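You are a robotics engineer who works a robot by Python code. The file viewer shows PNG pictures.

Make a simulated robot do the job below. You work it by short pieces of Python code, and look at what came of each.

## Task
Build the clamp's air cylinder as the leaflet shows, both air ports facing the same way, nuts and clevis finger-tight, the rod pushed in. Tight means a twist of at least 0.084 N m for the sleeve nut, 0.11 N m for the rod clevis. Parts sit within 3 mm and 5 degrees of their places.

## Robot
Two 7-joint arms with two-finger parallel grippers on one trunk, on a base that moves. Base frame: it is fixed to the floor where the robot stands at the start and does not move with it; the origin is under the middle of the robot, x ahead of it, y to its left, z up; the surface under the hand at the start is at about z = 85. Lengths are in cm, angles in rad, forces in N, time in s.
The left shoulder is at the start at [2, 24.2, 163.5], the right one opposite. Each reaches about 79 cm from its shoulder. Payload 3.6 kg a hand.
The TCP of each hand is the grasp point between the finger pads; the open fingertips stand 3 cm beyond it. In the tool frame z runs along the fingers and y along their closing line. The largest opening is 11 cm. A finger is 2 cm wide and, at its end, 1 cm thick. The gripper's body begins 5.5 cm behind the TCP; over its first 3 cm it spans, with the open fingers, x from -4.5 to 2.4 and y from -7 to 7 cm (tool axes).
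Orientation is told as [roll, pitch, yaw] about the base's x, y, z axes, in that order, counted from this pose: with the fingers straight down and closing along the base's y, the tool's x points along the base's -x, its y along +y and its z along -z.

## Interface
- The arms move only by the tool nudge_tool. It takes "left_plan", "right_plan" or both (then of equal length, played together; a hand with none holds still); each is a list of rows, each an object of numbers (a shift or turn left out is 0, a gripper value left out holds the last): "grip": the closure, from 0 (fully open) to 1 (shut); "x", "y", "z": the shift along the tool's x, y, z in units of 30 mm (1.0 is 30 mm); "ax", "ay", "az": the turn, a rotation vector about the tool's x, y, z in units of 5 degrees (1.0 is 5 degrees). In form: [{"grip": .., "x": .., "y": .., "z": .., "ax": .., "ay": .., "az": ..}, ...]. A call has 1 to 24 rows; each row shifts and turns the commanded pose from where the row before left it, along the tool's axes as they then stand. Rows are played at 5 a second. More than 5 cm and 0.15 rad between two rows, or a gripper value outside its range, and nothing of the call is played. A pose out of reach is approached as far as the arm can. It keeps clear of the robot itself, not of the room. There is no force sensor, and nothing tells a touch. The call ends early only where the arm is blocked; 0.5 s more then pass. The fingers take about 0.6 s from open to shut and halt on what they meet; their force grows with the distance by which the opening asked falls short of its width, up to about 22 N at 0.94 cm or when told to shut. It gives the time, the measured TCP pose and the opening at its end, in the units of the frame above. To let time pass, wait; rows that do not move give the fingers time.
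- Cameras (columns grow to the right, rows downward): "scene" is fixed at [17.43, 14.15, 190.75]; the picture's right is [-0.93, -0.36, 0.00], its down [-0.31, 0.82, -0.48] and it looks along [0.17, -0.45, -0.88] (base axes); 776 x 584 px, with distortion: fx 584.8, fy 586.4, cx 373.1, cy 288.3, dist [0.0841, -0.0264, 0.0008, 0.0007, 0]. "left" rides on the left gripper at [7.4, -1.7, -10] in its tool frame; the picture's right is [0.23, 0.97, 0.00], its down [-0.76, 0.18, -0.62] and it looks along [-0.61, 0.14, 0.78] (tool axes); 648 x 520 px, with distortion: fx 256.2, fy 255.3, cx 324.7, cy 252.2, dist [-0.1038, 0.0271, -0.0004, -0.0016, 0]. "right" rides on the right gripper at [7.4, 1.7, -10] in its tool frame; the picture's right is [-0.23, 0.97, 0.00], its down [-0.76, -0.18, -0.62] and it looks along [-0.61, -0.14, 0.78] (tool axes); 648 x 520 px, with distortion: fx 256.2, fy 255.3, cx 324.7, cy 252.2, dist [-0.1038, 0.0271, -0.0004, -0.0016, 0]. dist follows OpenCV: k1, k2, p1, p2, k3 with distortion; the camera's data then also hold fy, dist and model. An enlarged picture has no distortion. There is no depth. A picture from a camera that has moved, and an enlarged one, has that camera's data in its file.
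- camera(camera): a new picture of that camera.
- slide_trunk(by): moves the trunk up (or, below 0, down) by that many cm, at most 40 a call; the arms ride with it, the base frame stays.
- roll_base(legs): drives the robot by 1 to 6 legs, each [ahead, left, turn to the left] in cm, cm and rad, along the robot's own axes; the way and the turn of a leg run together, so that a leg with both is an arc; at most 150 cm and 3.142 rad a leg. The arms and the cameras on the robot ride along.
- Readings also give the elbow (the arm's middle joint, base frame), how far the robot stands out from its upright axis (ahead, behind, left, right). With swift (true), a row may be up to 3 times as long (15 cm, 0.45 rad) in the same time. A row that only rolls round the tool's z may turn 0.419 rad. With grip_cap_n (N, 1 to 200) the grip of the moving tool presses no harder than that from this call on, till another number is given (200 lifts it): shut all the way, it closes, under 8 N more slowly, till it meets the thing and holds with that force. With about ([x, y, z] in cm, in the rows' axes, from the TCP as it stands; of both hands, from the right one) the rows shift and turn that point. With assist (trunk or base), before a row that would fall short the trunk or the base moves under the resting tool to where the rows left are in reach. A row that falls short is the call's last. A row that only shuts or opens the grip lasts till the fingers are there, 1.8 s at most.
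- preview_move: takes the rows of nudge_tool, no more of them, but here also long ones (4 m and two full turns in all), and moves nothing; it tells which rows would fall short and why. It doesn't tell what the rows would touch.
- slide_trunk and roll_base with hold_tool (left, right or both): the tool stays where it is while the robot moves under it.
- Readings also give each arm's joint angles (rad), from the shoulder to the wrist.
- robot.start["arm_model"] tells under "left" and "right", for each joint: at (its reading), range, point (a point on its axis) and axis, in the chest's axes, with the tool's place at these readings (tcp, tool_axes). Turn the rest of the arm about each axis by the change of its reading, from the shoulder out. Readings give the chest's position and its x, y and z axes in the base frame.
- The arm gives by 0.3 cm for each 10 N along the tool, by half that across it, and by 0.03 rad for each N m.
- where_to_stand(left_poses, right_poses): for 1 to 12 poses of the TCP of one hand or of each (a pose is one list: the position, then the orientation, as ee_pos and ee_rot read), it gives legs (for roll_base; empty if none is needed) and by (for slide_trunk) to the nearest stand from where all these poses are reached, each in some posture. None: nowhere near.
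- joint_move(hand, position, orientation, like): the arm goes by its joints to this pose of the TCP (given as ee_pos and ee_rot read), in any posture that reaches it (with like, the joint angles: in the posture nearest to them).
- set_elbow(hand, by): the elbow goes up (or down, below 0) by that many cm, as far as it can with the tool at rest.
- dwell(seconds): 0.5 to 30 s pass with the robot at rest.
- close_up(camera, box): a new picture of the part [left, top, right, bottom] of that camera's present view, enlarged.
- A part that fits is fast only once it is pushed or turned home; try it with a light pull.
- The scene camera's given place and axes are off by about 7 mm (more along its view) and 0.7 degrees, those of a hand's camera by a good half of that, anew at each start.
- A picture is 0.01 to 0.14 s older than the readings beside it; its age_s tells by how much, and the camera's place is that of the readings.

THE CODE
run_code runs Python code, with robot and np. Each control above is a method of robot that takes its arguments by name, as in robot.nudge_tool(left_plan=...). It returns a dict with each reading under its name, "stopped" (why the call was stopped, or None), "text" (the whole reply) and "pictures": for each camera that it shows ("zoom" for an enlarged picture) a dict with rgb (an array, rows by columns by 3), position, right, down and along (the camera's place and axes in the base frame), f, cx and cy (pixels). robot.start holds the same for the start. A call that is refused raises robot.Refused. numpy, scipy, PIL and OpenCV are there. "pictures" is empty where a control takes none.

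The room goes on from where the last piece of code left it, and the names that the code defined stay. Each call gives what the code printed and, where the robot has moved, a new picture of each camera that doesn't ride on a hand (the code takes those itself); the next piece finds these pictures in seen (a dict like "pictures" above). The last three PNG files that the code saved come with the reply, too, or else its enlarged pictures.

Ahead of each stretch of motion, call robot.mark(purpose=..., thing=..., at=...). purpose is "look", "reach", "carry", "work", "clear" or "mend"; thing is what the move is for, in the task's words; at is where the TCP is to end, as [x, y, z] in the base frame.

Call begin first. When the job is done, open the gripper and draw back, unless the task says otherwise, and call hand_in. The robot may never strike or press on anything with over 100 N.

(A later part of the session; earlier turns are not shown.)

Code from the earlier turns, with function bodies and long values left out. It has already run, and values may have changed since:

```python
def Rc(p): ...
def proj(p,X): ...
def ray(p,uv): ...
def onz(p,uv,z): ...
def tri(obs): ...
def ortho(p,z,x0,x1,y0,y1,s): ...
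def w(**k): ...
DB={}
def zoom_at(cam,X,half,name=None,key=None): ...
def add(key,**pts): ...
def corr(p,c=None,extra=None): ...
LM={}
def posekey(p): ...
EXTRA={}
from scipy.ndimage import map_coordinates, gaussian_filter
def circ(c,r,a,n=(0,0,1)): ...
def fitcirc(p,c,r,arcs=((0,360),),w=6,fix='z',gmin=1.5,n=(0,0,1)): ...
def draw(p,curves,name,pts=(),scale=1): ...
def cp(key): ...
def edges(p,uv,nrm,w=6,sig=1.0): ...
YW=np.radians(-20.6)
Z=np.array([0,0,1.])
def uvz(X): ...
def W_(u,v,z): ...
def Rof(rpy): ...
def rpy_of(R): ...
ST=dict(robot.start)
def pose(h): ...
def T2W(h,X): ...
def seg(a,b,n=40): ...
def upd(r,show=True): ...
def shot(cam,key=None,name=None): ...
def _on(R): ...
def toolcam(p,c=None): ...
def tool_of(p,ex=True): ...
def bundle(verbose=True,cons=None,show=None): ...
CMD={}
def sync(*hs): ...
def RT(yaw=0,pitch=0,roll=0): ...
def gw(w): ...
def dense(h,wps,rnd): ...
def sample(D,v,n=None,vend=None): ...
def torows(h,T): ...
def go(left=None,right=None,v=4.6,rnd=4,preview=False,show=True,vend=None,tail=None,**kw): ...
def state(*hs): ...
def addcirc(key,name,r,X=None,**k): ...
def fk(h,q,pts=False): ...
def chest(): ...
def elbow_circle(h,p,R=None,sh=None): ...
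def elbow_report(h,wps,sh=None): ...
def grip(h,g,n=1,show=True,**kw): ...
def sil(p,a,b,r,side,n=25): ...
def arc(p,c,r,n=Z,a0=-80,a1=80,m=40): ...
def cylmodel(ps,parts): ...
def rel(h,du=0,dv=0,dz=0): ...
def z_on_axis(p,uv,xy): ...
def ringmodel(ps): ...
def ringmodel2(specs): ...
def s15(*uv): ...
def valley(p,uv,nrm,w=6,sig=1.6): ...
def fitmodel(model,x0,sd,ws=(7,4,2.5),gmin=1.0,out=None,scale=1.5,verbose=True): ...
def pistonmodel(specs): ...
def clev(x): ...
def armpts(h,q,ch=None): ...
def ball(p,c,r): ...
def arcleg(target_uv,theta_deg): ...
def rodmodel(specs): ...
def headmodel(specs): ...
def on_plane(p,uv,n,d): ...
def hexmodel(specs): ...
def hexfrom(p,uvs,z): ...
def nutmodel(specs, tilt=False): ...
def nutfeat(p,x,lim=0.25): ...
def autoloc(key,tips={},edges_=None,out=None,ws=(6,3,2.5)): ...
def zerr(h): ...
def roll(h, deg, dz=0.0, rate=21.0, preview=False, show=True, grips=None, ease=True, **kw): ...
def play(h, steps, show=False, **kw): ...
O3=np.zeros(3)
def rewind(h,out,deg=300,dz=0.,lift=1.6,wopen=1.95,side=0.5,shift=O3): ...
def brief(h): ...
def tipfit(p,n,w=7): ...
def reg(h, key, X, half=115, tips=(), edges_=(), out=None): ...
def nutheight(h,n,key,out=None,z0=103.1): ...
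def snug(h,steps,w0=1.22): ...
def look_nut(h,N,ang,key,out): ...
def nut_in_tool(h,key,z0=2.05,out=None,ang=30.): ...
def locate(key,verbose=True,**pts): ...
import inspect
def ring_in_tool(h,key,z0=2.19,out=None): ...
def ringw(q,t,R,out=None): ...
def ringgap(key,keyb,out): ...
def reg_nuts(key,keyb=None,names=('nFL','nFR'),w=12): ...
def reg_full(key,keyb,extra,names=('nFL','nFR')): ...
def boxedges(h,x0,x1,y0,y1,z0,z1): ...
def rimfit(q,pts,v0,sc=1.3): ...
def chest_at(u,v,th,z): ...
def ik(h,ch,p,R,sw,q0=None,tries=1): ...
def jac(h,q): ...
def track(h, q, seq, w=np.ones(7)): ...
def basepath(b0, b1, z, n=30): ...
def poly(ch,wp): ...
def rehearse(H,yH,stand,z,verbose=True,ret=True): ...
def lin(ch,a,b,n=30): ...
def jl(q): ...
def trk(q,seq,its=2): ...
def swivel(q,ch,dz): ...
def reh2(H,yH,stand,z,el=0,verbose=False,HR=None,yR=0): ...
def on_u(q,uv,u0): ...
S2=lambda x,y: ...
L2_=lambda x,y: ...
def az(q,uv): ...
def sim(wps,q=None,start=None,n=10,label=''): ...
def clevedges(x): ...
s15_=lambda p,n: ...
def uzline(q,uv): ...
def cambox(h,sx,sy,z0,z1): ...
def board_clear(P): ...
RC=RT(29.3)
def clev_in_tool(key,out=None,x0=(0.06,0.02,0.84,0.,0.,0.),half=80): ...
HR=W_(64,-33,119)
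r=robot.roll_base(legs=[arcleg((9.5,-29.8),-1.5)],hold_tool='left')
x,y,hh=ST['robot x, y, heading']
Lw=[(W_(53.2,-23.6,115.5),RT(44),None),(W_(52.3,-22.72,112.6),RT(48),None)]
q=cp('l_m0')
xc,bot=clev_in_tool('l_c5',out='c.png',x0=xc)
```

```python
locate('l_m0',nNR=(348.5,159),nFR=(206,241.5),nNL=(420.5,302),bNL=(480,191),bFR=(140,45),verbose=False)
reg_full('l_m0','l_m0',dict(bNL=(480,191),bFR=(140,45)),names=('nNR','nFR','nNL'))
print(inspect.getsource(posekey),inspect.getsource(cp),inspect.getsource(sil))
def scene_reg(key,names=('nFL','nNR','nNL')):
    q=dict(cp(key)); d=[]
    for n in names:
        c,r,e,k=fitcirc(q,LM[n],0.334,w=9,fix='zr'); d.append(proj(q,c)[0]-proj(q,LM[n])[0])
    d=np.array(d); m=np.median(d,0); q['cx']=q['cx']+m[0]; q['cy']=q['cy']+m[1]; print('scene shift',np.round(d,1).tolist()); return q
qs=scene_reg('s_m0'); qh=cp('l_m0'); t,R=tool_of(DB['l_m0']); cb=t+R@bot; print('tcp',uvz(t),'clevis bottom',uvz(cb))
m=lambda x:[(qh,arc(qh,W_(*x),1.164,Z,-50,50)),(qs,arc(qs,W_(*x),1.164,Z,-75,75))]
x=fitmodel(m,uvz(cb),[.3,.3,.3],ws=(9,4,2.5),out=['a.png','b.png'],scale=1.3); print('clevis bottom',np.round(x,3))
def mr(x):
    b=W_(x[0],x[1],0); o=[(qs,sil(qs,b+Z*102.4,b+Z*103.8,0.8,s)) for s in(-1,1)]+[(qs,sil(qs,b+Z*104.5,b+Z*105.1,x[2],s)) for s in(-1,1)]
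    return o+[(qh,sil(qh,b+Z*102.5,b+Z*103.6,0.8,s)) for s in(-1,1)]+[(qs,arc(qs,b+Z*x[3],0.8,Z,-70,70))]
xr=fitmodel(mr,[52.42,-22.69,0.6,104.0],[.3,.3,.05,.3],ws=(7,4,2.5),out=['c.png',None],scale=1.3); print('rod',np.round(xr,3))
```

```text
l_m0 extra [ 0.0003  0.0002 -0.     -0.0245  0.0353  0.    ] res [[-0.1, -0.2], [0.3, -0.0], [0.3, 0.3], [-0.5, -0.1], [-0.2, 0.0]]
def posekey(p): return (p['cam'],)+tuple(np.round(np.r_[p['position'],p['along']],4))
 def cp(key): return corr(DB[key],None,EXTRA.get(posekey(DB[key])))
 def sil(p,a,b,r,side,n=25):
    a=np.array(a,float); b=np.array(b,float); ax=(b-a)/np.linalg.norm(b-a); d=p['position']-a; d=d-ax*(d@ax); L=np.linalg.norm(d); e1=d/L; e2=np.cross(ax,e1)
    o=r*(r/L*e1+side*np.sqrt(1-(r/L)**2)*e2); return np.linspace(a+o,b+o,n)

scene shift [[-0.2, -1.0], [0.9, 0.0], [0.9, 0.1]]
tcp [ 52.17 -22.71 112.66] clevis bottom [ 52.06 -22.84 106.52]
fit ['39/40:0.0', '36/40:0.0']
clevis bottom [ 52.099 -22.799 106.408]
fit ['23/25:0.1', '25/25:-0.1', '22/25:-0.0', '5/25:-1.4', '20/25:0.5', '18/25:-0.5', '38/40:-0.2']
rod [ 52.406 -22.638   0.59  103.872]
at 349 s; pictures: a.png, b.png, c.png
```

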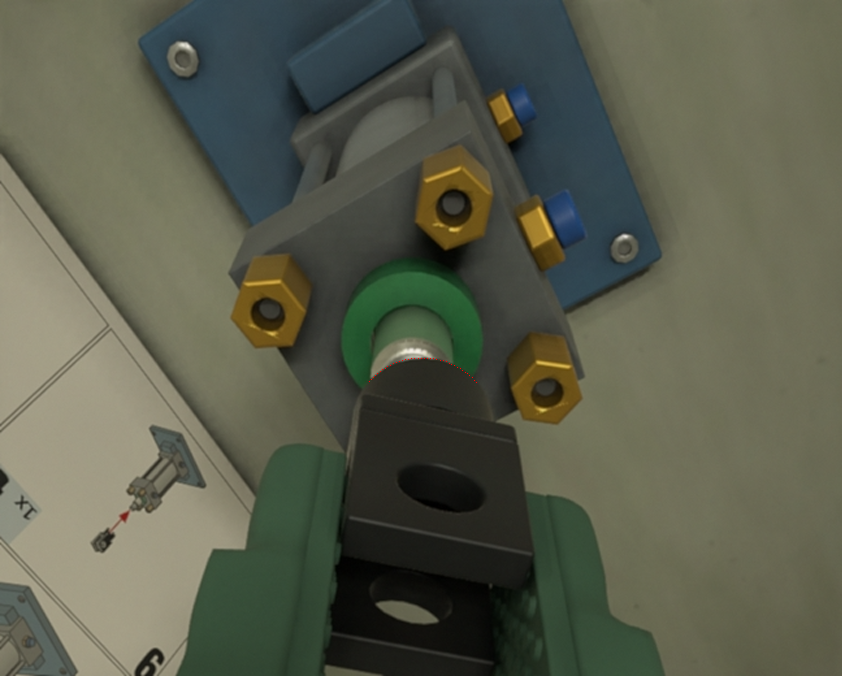

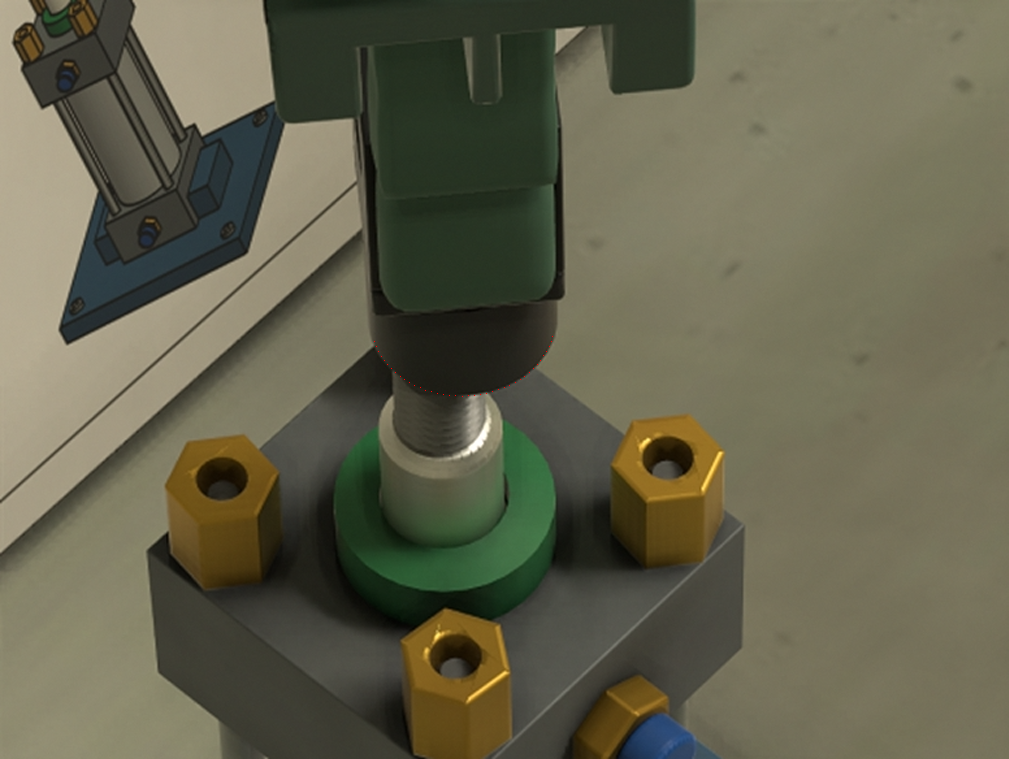

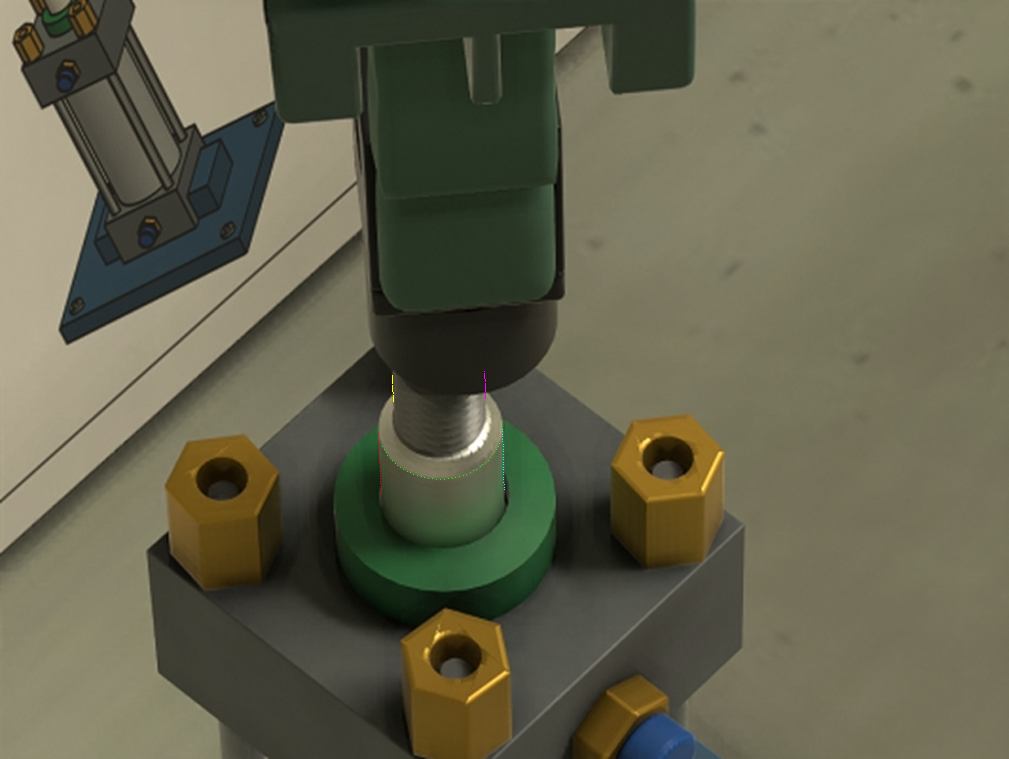

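```python
Lw=[(rel('left',0.30,0.14,-0.3),None,None),(rel('left',0.30,0.14,-1.65),None,None)]
go(left=Lw,rnd=0.3,v=0.35,vend=3)
brief('left')
def clev_z(tag,z0,out=True):
    p=zoom_at('scene',W_(52.42,-22.7,105),36,None,'s_'+tag); qs=scene_reg('s_'+tag)
    m=lambda x:[(qs,arc(qs,W_(*x),1.164,Z,-75,75))]
    x=fitmodel(m,[52.42,-22.67,z0],[.02,.02,.5],ws=(14,5,2.5),out=['b.png' if out else None],scale=1.3); print('clevis bottom (scene)',np.round(x,3)); return x
x=clev_z('m1',104.8)
xc,bot=clev_in_tool('l_c6',out='c.png',x0=xc)
```

```text
left uvz [ 52.55 -22.55 111.11] rpy [ 0.2  0.2 48.2] err [-0.05  0.03  0.16] [0.07 0.23 0.16] w 2.39 elbow [ 43.45   4.14 135.59] q [ 1.97  0.44 -1.87  1.83  2.3  -1.62  2.67]
t 350.7 chest [ 12.3  -29.67 127.24]
tcp [ 52.59 -22.57 111.14] err [-0.01  0.01  0.19] yawerr 0.16 w 2.39 j7 2.67 t 350.7
scene shift [[-0.2, -1.0], [0.9, 0.0], [0.9, 0.1]]
fit ['40/40:0.1']
clevis bottom (scene) [ 52.526 -22.669 104.808]
fit ['16/16:-0.1', '4/16:2.2', '16/16:-0.2', '15/16:0.1', '2/8:-0.1', '8/8:0.0', '8/16:0.5', '30/30:0.1']
clevis top in tool [ 0.12 -0.03  0.76 -0.01  0.38 -0.12] bottom [ 0.16 -0.03  6.14]
at 351 s; pictures: scene, b.png, c.png
```

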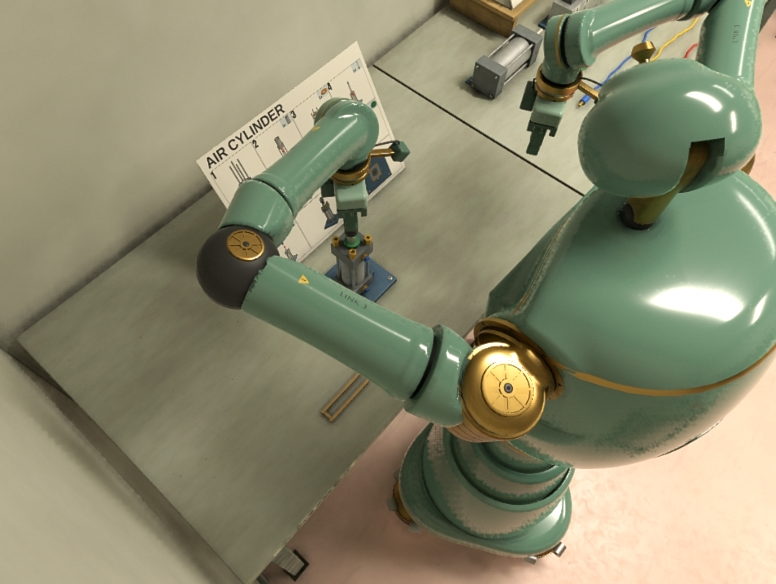

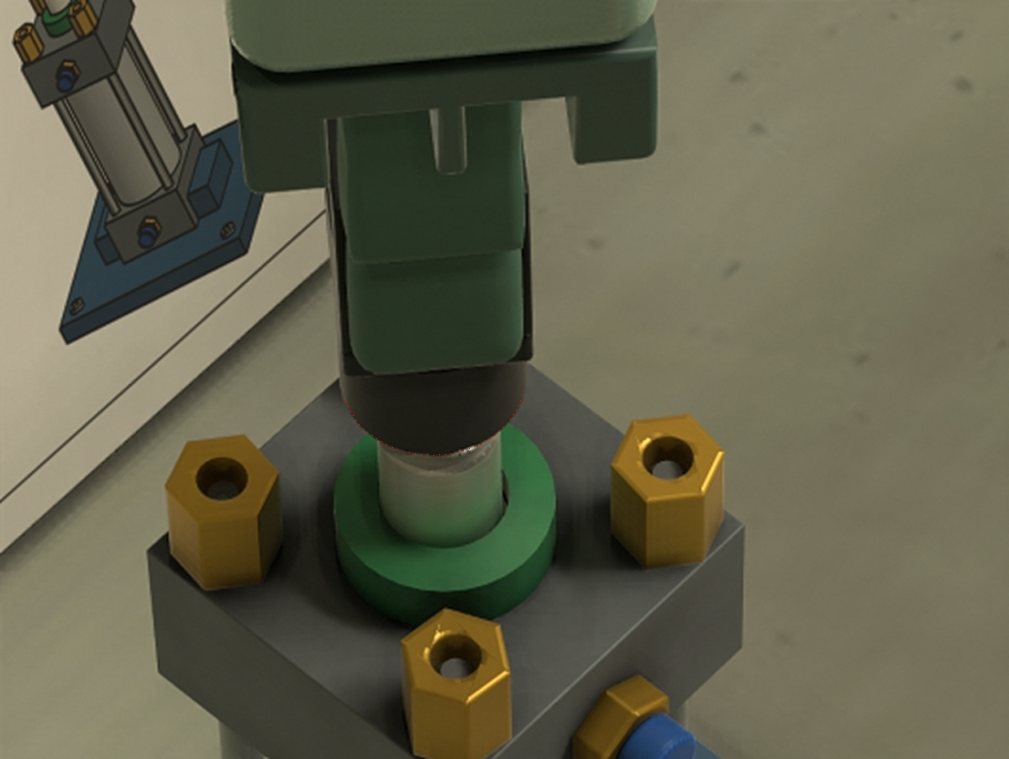

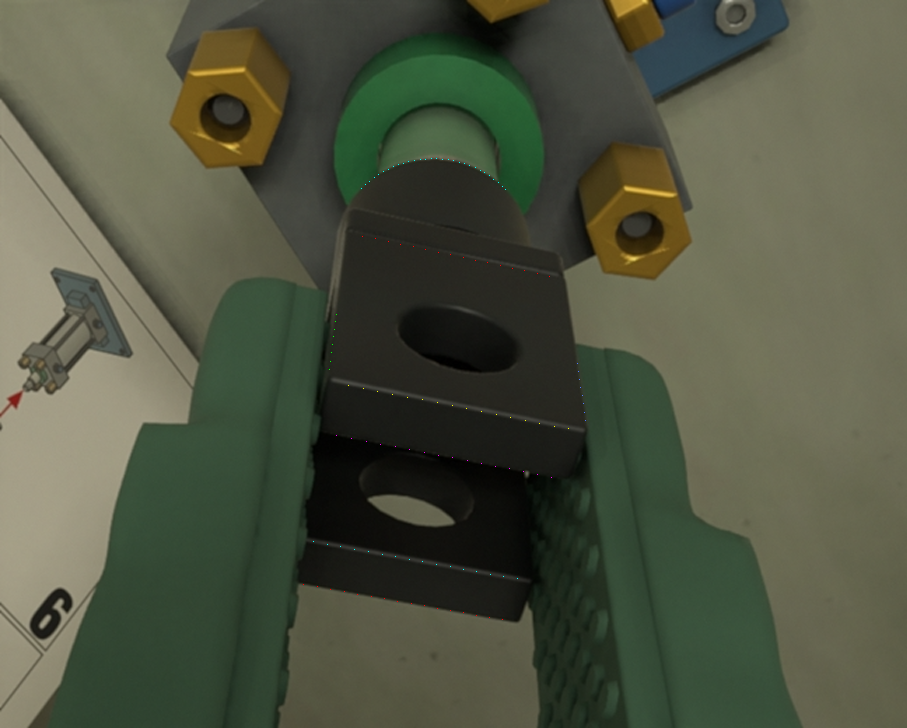

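```python
def autoreg(key,names=('nFL','nFR','nNR','nNL'),verbose=True):
    p=DB[key]; EXTRA.pop(posekey(p),None); H_,W__=p['rgb'].shape[:2]
    im=gaussian_filter(p['rgb'].astype(float),(1.0,1.0,0)); gy,gx=np.gradient(im,axis=(0,1)); q=cp(key)
    A=np.radians(np.arange(0,360,10.)); good=[]
    # which nut tops show brass around the predicted hole
    for n in names:
        uv=proj(q,circ(LM[n],0.5,A)); 
        if uv.min()<8 or uv[:,0].max()>W__-9 or uv[:,1].max()>H_-9: continue
        c=p['rgb'][uv[:,1].round().astype(int),uv[:,0].round().astype(int)].astype(float)
        if np.mean((c[:,0]>c[:,1]*1.05)&(c[:,0]>c[:,2]*1.5)|(c.min(1)>200))>0.7: good.append(n)
    for ww in (7,3.5):
        q=cp(key); pts={}
        for n in good:
            c,r,e,k=fitcirc(q,LM[n],0.334,w=ww,fix='zr'); pts[n]=tuple(proj(q,c)[0])
        locate(key,verbose=False,**pts)
    if verbose: print(key,good,np.round(EXTRA[posekey(p)][3:],3))
def clev3(tag,z0,out=('a.png','b.png')):
    p=zoom_at('left',W_(52.42,-22.7,103.5),85,None,'l_'+tag); autoreg('l_'+tag); qh=cp('l_'+tag)
    p=zoom_at('scene',W_(52.42,-22.7,105),36,None,'s_'+tag); qs=dict(cp('s_'+tag)); qs['cx']+=0.9
    t,R=tool_of(DB['l_'+tag])
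    m=lambda x:[(qh,arc(qh,W_(*x),1.164,Z,-50,50)),(qs,arc(qs,W_(*x),1.164,Z,-75,75))]
    x=fitmodel(m,[52.42,-22.67,z0],[.2,.2,.3],ws=(12,5,2.5),out=list(out),scale=1.2); print('clevis bottom',np.round(x,3),'tcp',uvz(t),'in tool',np.round(R.T@(W_(*x)-t),2)); return x
def roll2(h,deg,about,**kw):
    p,R=CMD[h]; r=roll(h,deg,show=False,about=list(about),**kw)
    if not r.get('stopped'):
        p2,R2=CMD[h]; CMD[h]=(p2+R@np.array(about)-R2@np.array(about),R2)
    return r
x0_=clev3('m2',104.87,out=(None,None))
roll('left',280,rate=23,preview=True)
robot.mark(purpose='work',thing='rod clevis',at=list(map(float,CMD['left'][0])))
roll2('left',280,[0.13,-0.02,0.],rate=22,dz=0.12); brief('left'); state('left')
x1_=clev3('m3',104.8)
```

```text
l_m2 ['nFR', 'nNR', 'nNL'] [-0.029  0.    -0.046]
fit ['40/40:0.0', '40/40:0.1']
clevis bottom [ 52.518 -22.664 104.822] tcp [ 52.6  -22.6  111.13] in tool [ 0.08 -0.02  6.31]
every row is in reach
tcp [ 52.5  -22.57 110.92] err [0.06 0.03 0.09] yawerr 0.32 w 2.39 j7 -1.73 t 354.1
left uvz [ 52.47 -22.57 110.99] rpy [ 0.000e+00 -1.000e-01  1.283e+02] err [0.03 0.03 0.16] [0.11 0.03 0.32] w 2.39 elbow [ 44.52   3.71 121.44] q [ 1.4   0.42 -1.18  1.83  2.36 -2.44 -1.73]
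t 354.1 chest [ 12.31 -29.59 127.6 ]
l_m3 ['nFL', 'nFR', 'nNR'] [-0.13   0.01  -0.008]
fit ['37/40:0.0', '38/40:0.1']
clevis bottom [ 52.467 -22.655 104.584] tcp [ 52.4  -22.6  110.84] in tool [ 0.11 -0.03  6.26]
at 354 s; pictures: scene, a.png, b.png
```

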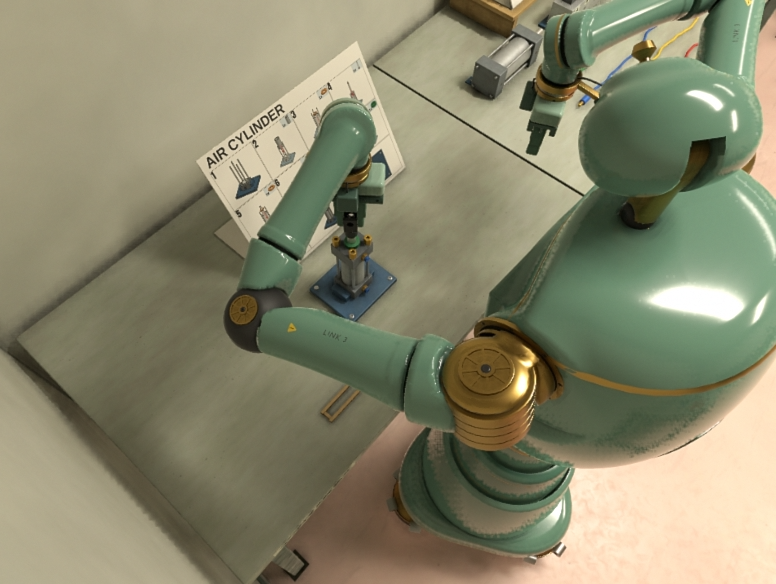

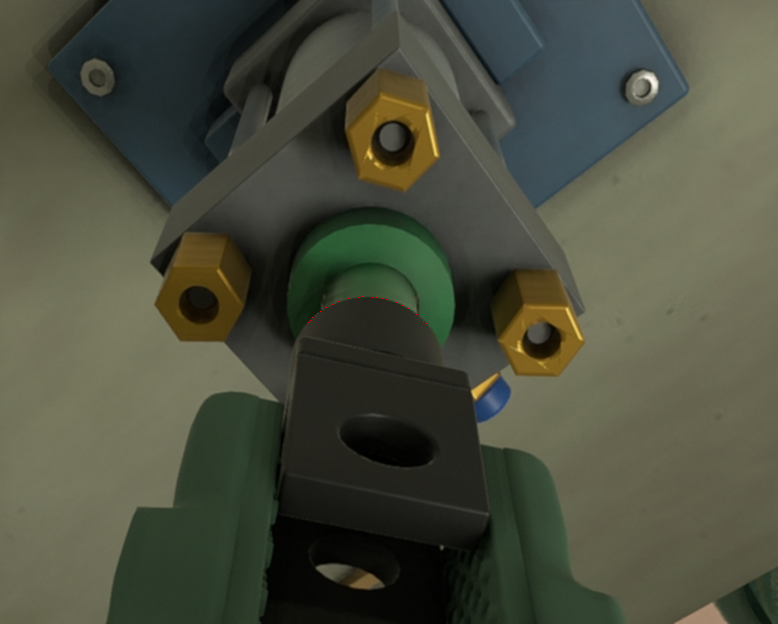

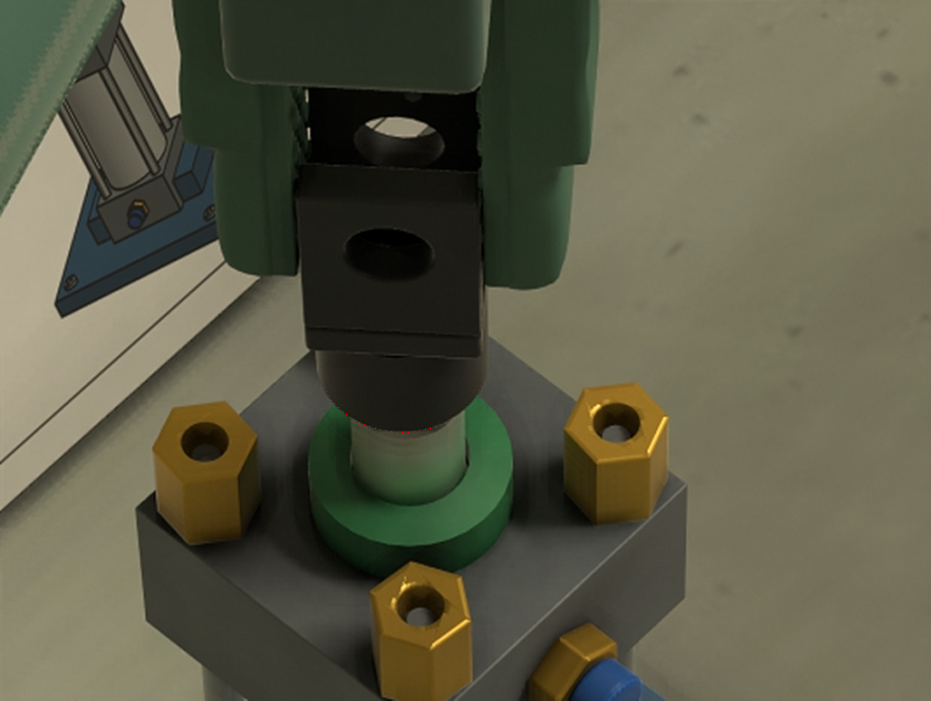

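```python
roll('left',70,rate=23,preview=True)
roll2('left',70,[0.11,-0.02,0.],rate=22,dz=0.03); brief('left'); state('left')
x2_=clev3('m4',104.55)
print(robot.preview_move(left_plan=[dict(az=-4.5,z=0.)]*16)['text'])
```

```text
every row is in reach
tcp [ 52.54 -22.56 110.81] err [-0.02  0.01  0.01] yawerr 0.13 w 2.39 j7 -2.85 t 355.4
left uvz [ 52.5  -22.58 110.81] rpy [ 0.1  0.1 58.1] err [-0.05 -0.01  0.01] [0.01 0.08 0.13] w 2.39 elbow [ 44.25   3.31 119.45] q [ 1.33  0.39 -1.1   1.83  2.41 -2.58 -2.85]
t 355.4 chest [ 12.33 -29.52 127.58]
l_m4 ['nFR', 'nNR', 'nNL'] [-0.044 -0.017 -0.003]
fit ['38/40:0.0', '39/40:-0.0']
clevis bottom [ 52.48  -22.66  104.545] tcp [ 52.53 -22.56 110.8 ] in tool [ 0.12 -0.03  6.25]
every row is in reach
at 355 s; pictures: scene, a.png, b.png
```

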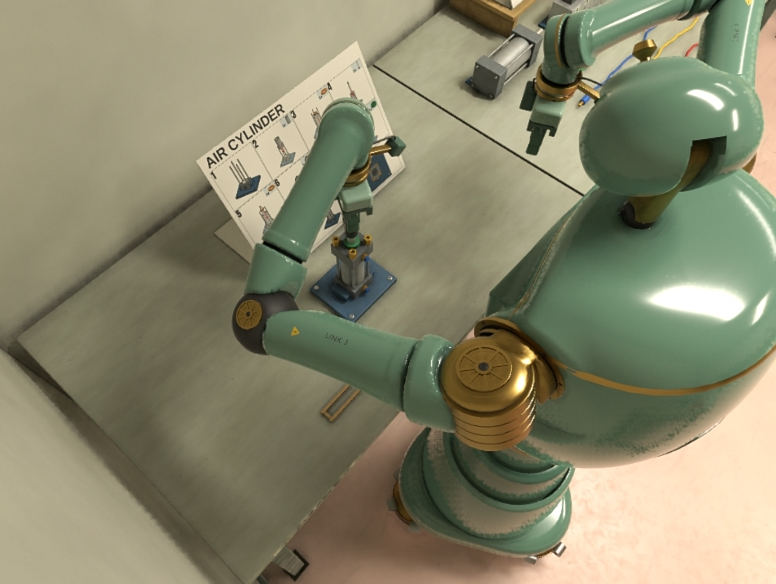

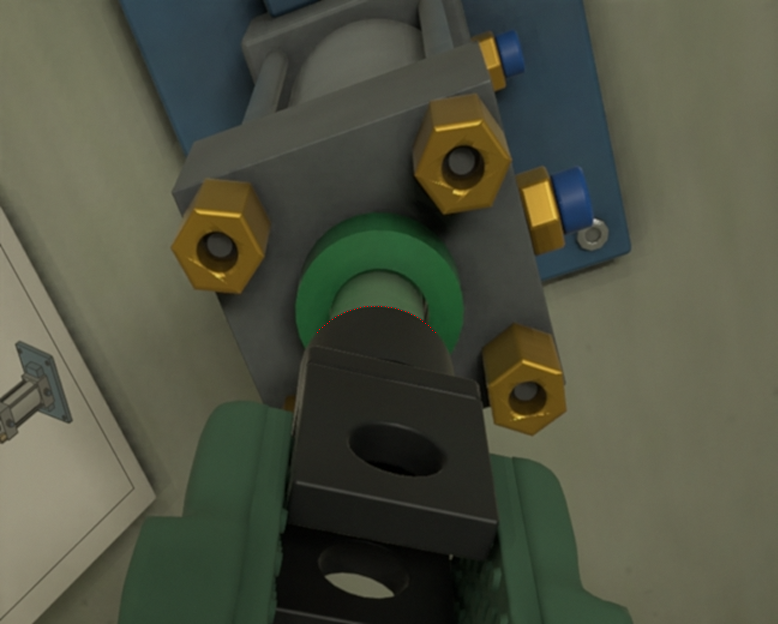

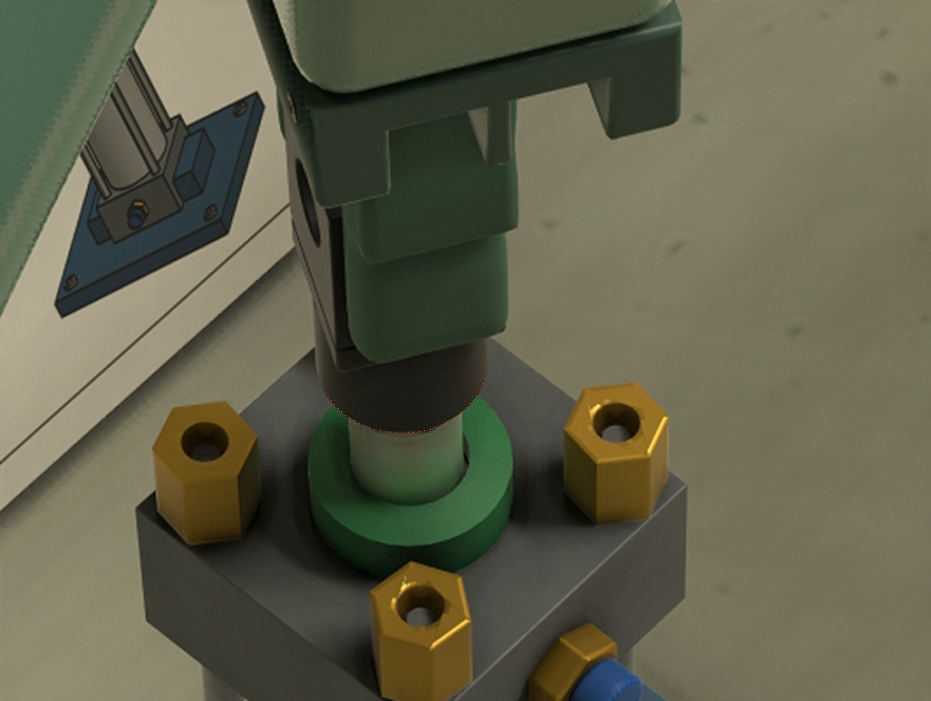

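```python
def rewind2(h,deg,shift=O3,wopen=4.1):
    shift=np.array(shift,float); n=int(np.ceil((deg-16)/23.5)); a=(deg-16)/n
    play(h,[(O3,0,gw(wopen)),(shift*.5,-8,None)]+[(O3,-a,None)]*n+[(shift*.5,-8,None),(O3,0,None),(O3,0,1.0)])
rewind2('left',360,shift=W_(-0.04,-0.11,-1.2)); brief('left'); state('left')
x3_=clev3('m5',104.55)
roll('left',355,rate=23,preview=True)
```

```text
tcp [ 52.39 -22.66 109.71] err [-0.13  0.02  0.11] yawerr 0.13 w 2.38 j7 2.57 t 360.2
left uvz [ 52.3  -22.68 109.74] rpy [ 0.1  0.2 58.1] err [-0.21  0.    0.14] [-0.06  0.17  0.13] w 2.38 elbow [ 41.79   0.3  142.62] q [ 2.24  0.29 -2.26  1.83  2.4  -1.19  2.57]
t 360.2 chest [ 12.3  -29.5  127.61]
l_m5 ['nFR', 'nNR', 'nNL'] [ 0.008 -0.001  0.008]
fit ['39/40:-0.0', '24/40:-0.1']
clevis bottom [ 52.438 -22.742 104.537] tcp [ 52.48 -22.64 109.7 ] in tool [ 0.09 -0.02  5.16]
every row is in reach
at 360 s; pictures: scene, a.png, b.png
```

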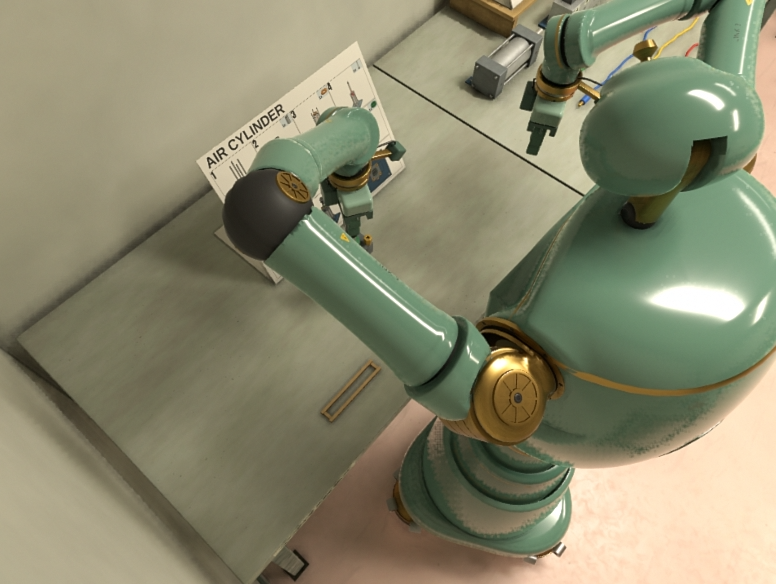

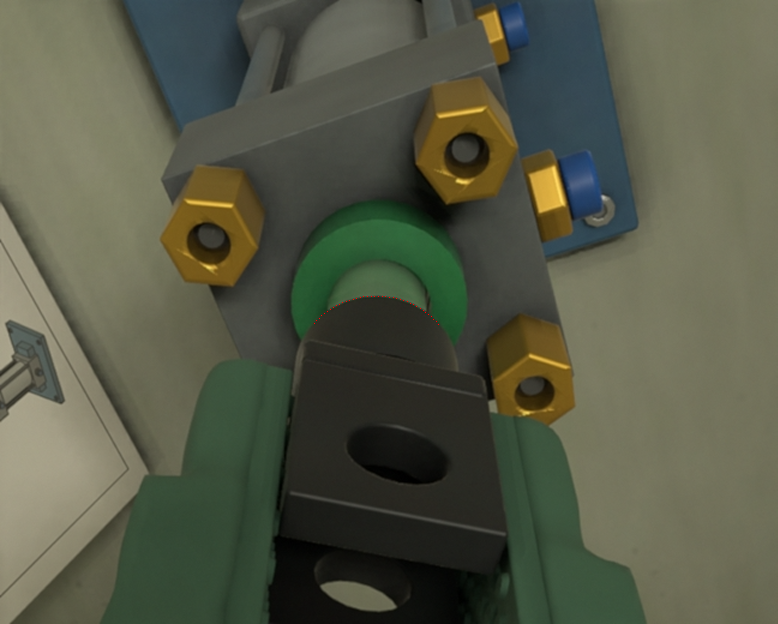

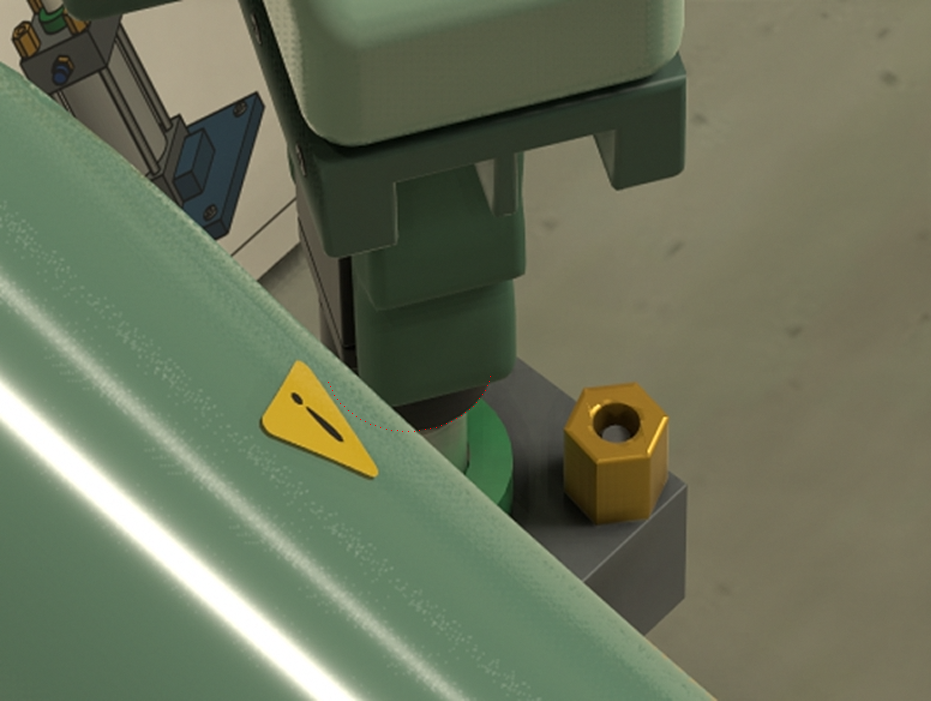

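```python
roll2('left',355,[0.06,-0.02,0.],rate=23,dz=0.28,grip_cap_n=10); brief('left'); state('left')
x4_=clev3('m6',104.4)
```

```text
tcp [ 52.56 -22.54 109.6 ] err [0.04 0.14 0.28] yawerr -0.12 w 2.38 j7 -2.80 t 364.0
left uvz [ 52.6  -22.56 109.53] rpy [ 0.2 -0.1 62.9] err [0.09 0.12 0.21] [ 0.21  0.11 -0.12] w 2.38 elbow [ 43.75   2.83 118.69] q [ 1.3   0.39 -1.1   1.83  2.36 -2.57 -2.8 ]
t 364.0 chest [ 12.31 -29.54 127.69]
l_m6 ['nFR', 'nNR', 'nNL'] [-0.05  -0.089 -0.044]
fit ['38/40:-0.0', '39/40:-0.1']
clevis bottom [ 52.468 -22.695 104.413] tcp [ 52.5  -22.62 109.62] in tool [ 0.1  -0.03  5.2 ]
at 364 s; pictures: scene, a.png, b.png
```

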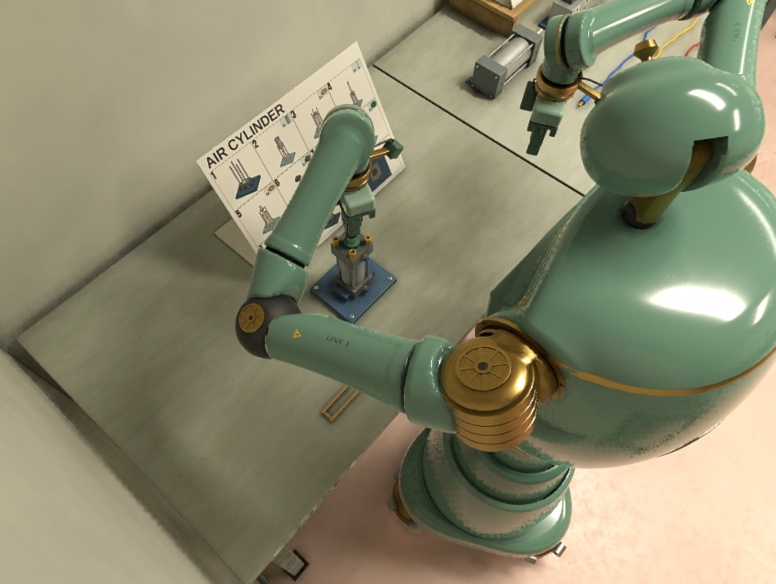

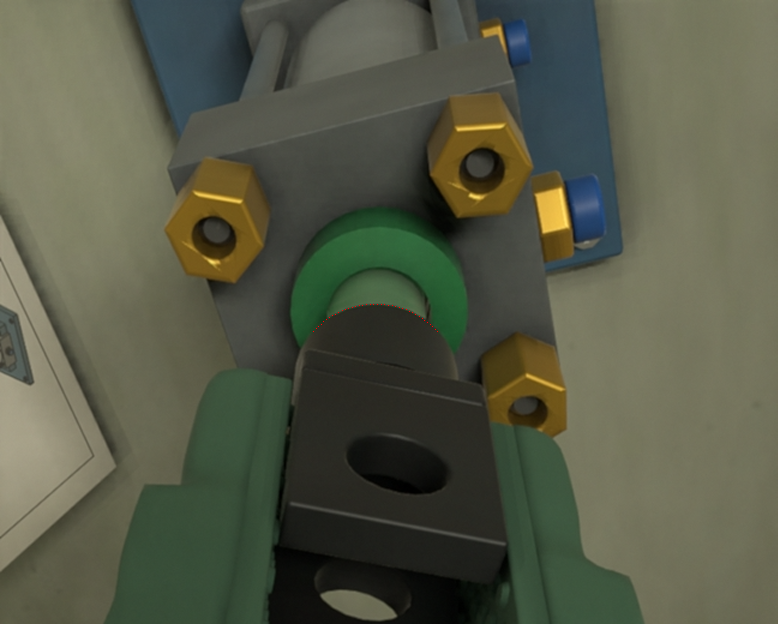

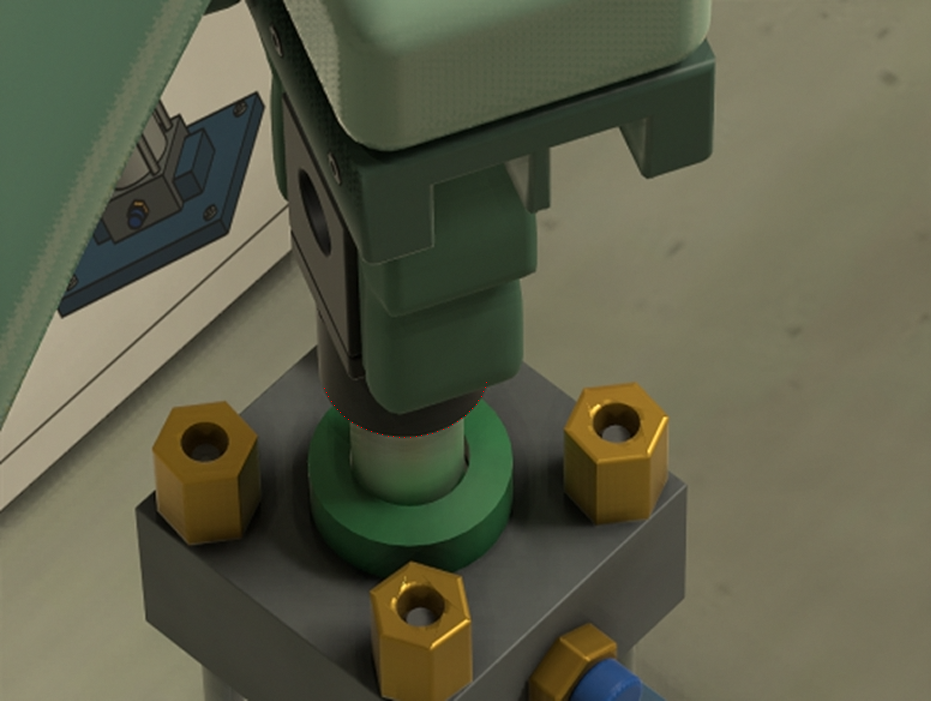

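```python
rewind2('left',360,shift=W_(-0.02,-0.04,0.1)); brief('left')
if 2.3<ST['left_gripper_width']<2.45:
    roll2('left',360,[0.04,-0.02,0.],rate=23,dz=0.25); brief('left'); state('left')
    x5_=clev3('m7',104.29)
```

```text
tcp [ 52.44 -22.74 109.49] err [-0.05 -0.02  0.07] yawerr 0.11 w 2.42 j7 2.65 t 369.7
tcp [ 52.47 -22.7  109.4 ] err [-0.02  0.02  0.23] yawerr -0.34 w 2.42 j7 -2.81 t 373.5
left uvz [ 52.51 -22.76 109.42] rpy [ 0.1  0.1 62.7] err [ 0.01 -0.04  0.25] [ 0.05  0.12 -0.34] w 2.42 elbow [ 43.8    3.25 118.28] q [ 1.3   0.39 -1.11  1.83  2.35 -2.55 -2.81]
t 373.5 chest [ 12.37 -29.62 127.49]
l_m7 ['nFR', 'nNR'] [ 0.006 -0.034 -0.028]
fit ['38/40:0.0', '37/40:-0.0']
clevis bottom [ 52.47  -22.669 104.297] tcp [ 52.45 -22.68 109.35] in tool [-0.02 -0.03  5.05]
at 374 s; pictures: scene, a.png, b.png
```

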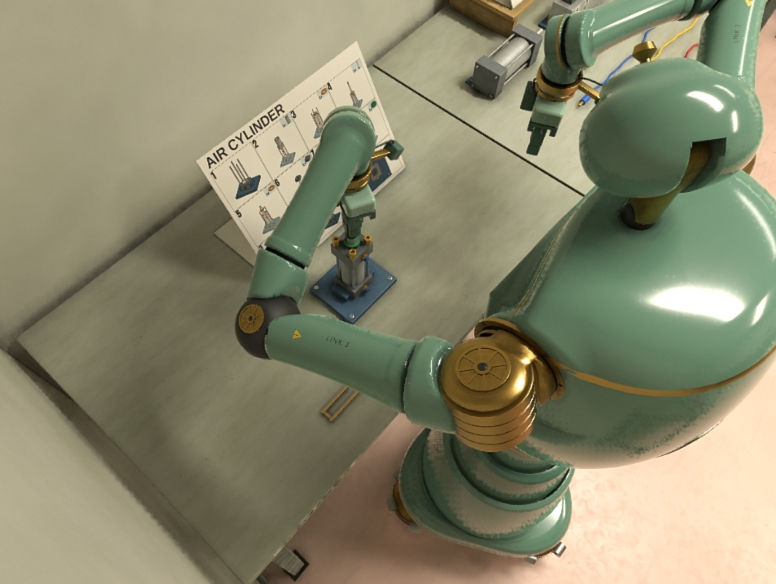

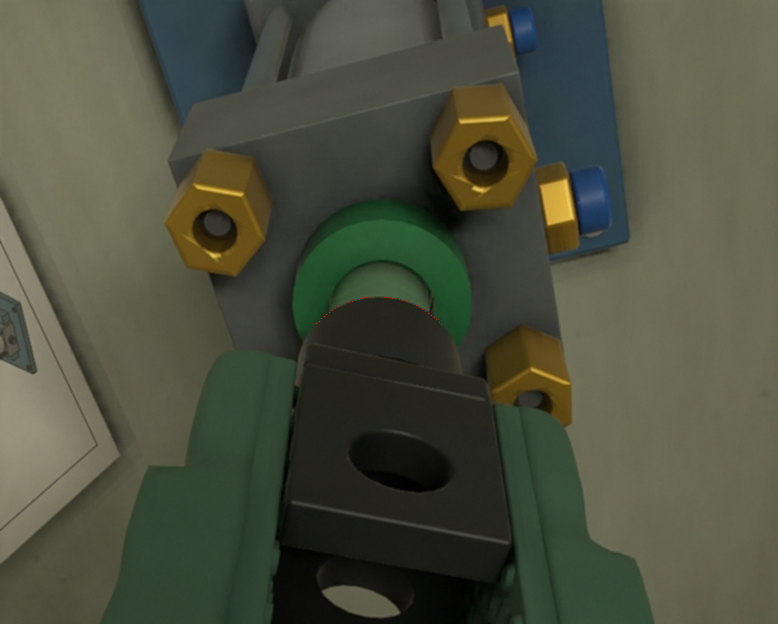

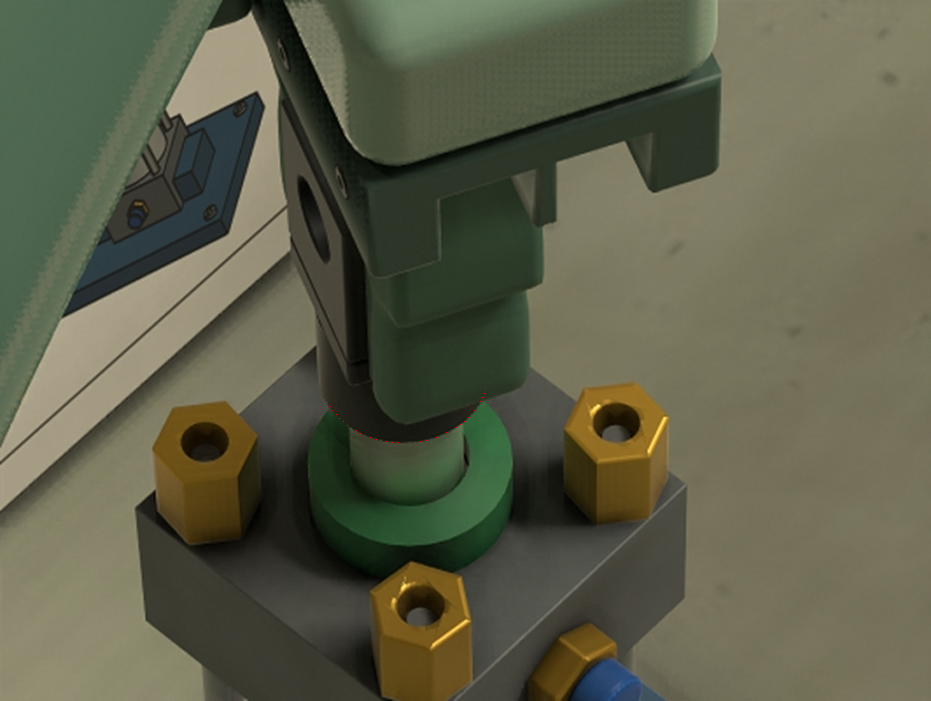

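```python
rewind2('left',360,shift=W_(0,0,0.12)); brief('left')
if 2.3<ST['left_gripper_width']<2.47:
    for k in range(3):
        roll('left',120,show=False,rate=24,dz=0.15 if k==0 else 0.04); print((k+1)*120,end=': '); brief('left')
        if ST['left_gripper_width']>2.48: break
    x6_=clev3('m8',104.2)
```

```text
tcp [ 52.49 -22.64 109.29] err [0.   0.08 0.  ] yawerr -0.06 w 2.42 j7 2.66 t 379.0
120: tcp [ 52.49 -22.7  109.25] err [-0.    0.02  0.11] yawerr -0.15 w 2.42 j7 0.86 t 380.6
240: tcp [ 52.48 -22.65 109.25] err [-0.01  0.07  0.15] yawerr -0.20 w 2.42 j7 -1.02 t 382.1
360: tcp [ 52.47 -22.68 109.16] err [-0.02  0.04  0.1 ] yawerr -0.40 w 2.42 j7 -2.81 t 383.9
l_m8 ['nFR', 'nNR'] [-0.016 -0.023  0.001]
fit ['38/40:0.1', '36/40:-0.0']
clevis bottom [ 52.476 -22.686 104.185] tcp [ 52.47 -22.66 109.1 ] in tool [ 0.04 -0.04  4.92]
at 384 s; pictures: scene, a.png, b.png
```

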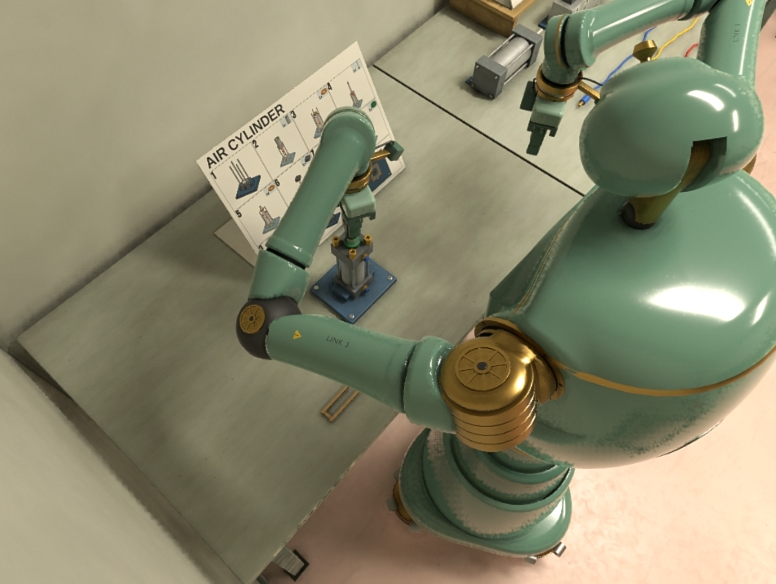

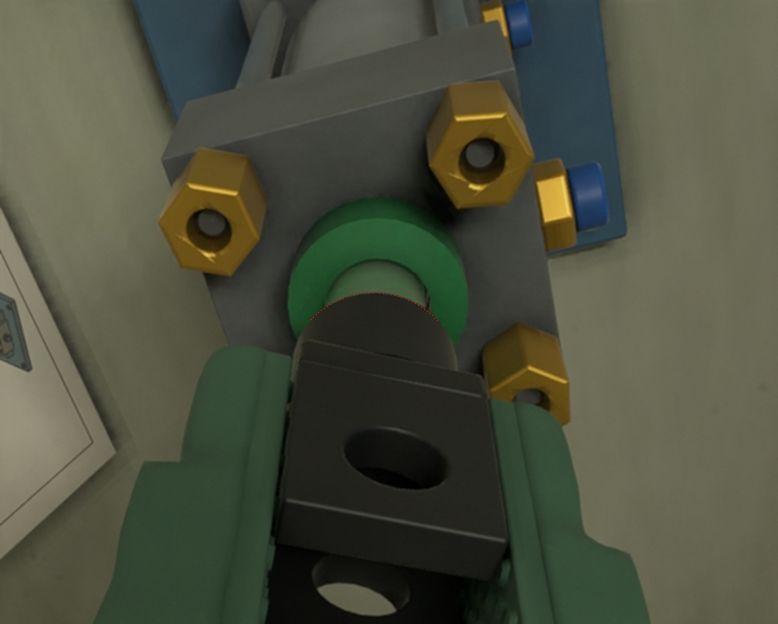

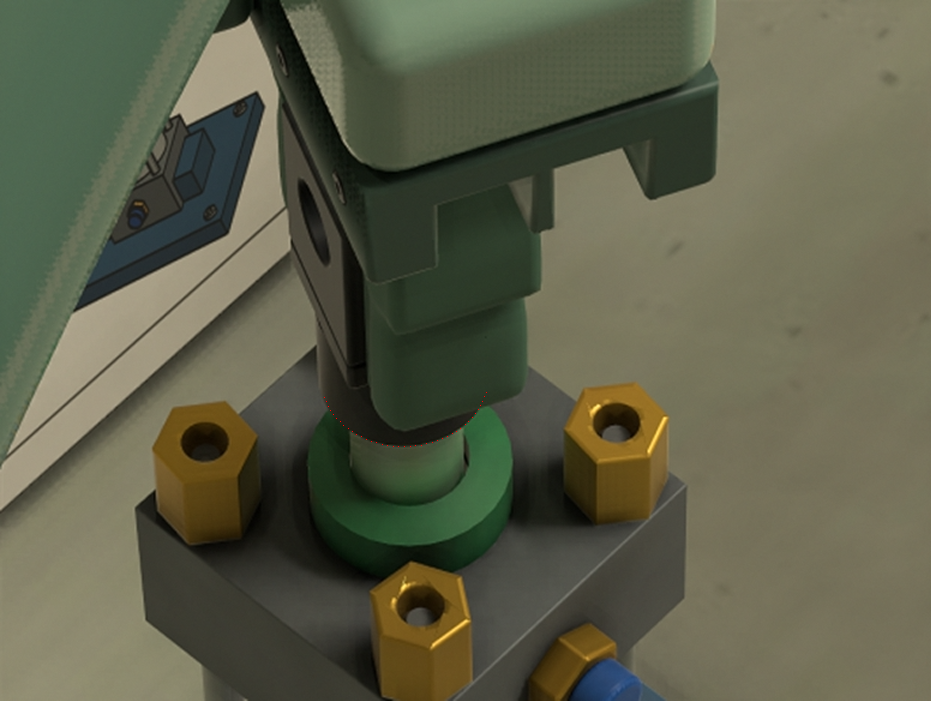

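```python
rewind2('left',360,shift=W_(0,0,0.1)); brief('left')
if 2.3<ST['left_gripper_width']<2.47:
    for k in range(3):
        roll('left',120,show=False,rate=24,dz=0.17 if k==0 else 0.04); print((k+1)*120,end=': '); brief('left')
        x7_=clev3('m9%d'%k,104.12)
        if ST['left_gripper_width']>2.48: break
```

```text
tcp [ 52.5  -22.62 109.13] err [ 0.01  0.1  -0.03] yawerr -0.23 w 2.39 j7 2.65 t 389.7
120: tcp [ 52.49 -22.68 109.1 ] err [0.   0.04 0.11] yawerr -0.38 w 2.41 j7 0.85 t 391.3
l_m90 ['nFL', 'nNR', 'nNL'] [0.027 0.008 0.005]
fit ['39/40:-0.1', '40/40:0.0']
clevis bottom [ 52.434 -22.66  104.263] tcp [ 52.51 -22.73 109.07] in tool [ 0.09 -0.03  4.81]
240: tcp [ 52.51 -22.68 109.09] err [0.02 0.04 0.14] yawerr -0.02 w 2.41 j7 -1.02 t 392.8
l_m91 ['nFL', 'nFR'] [-0.094 -0.056  0.004]
fit ['39/40:0.0', '33/40:-0.0']
clevis bottom [ 52.452 -22.715 104.146] tcp [ 52.44 -22.75 109.1 ] in tool [ 0.03 -0.02  4.96]
360: tcp [ 52.47 -22.69 109.  ] err [-0.02  0.03  0.09] yawerr -0.23 w 2.41 j7 -2.82 t 394.3
l_m92 ['nFR', 'nNR'] [0.025 0.068 0.007]
fit ['39/40:0.1', '36/40:-0.1']
clevis bottom [ 52.466 -22.688 104.079] tcp [ 52.46 -22.64 108.96] in tool [ 0.06 -0.03  4.88]
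at 394 s; pictures: scene, a.png, b.png
```

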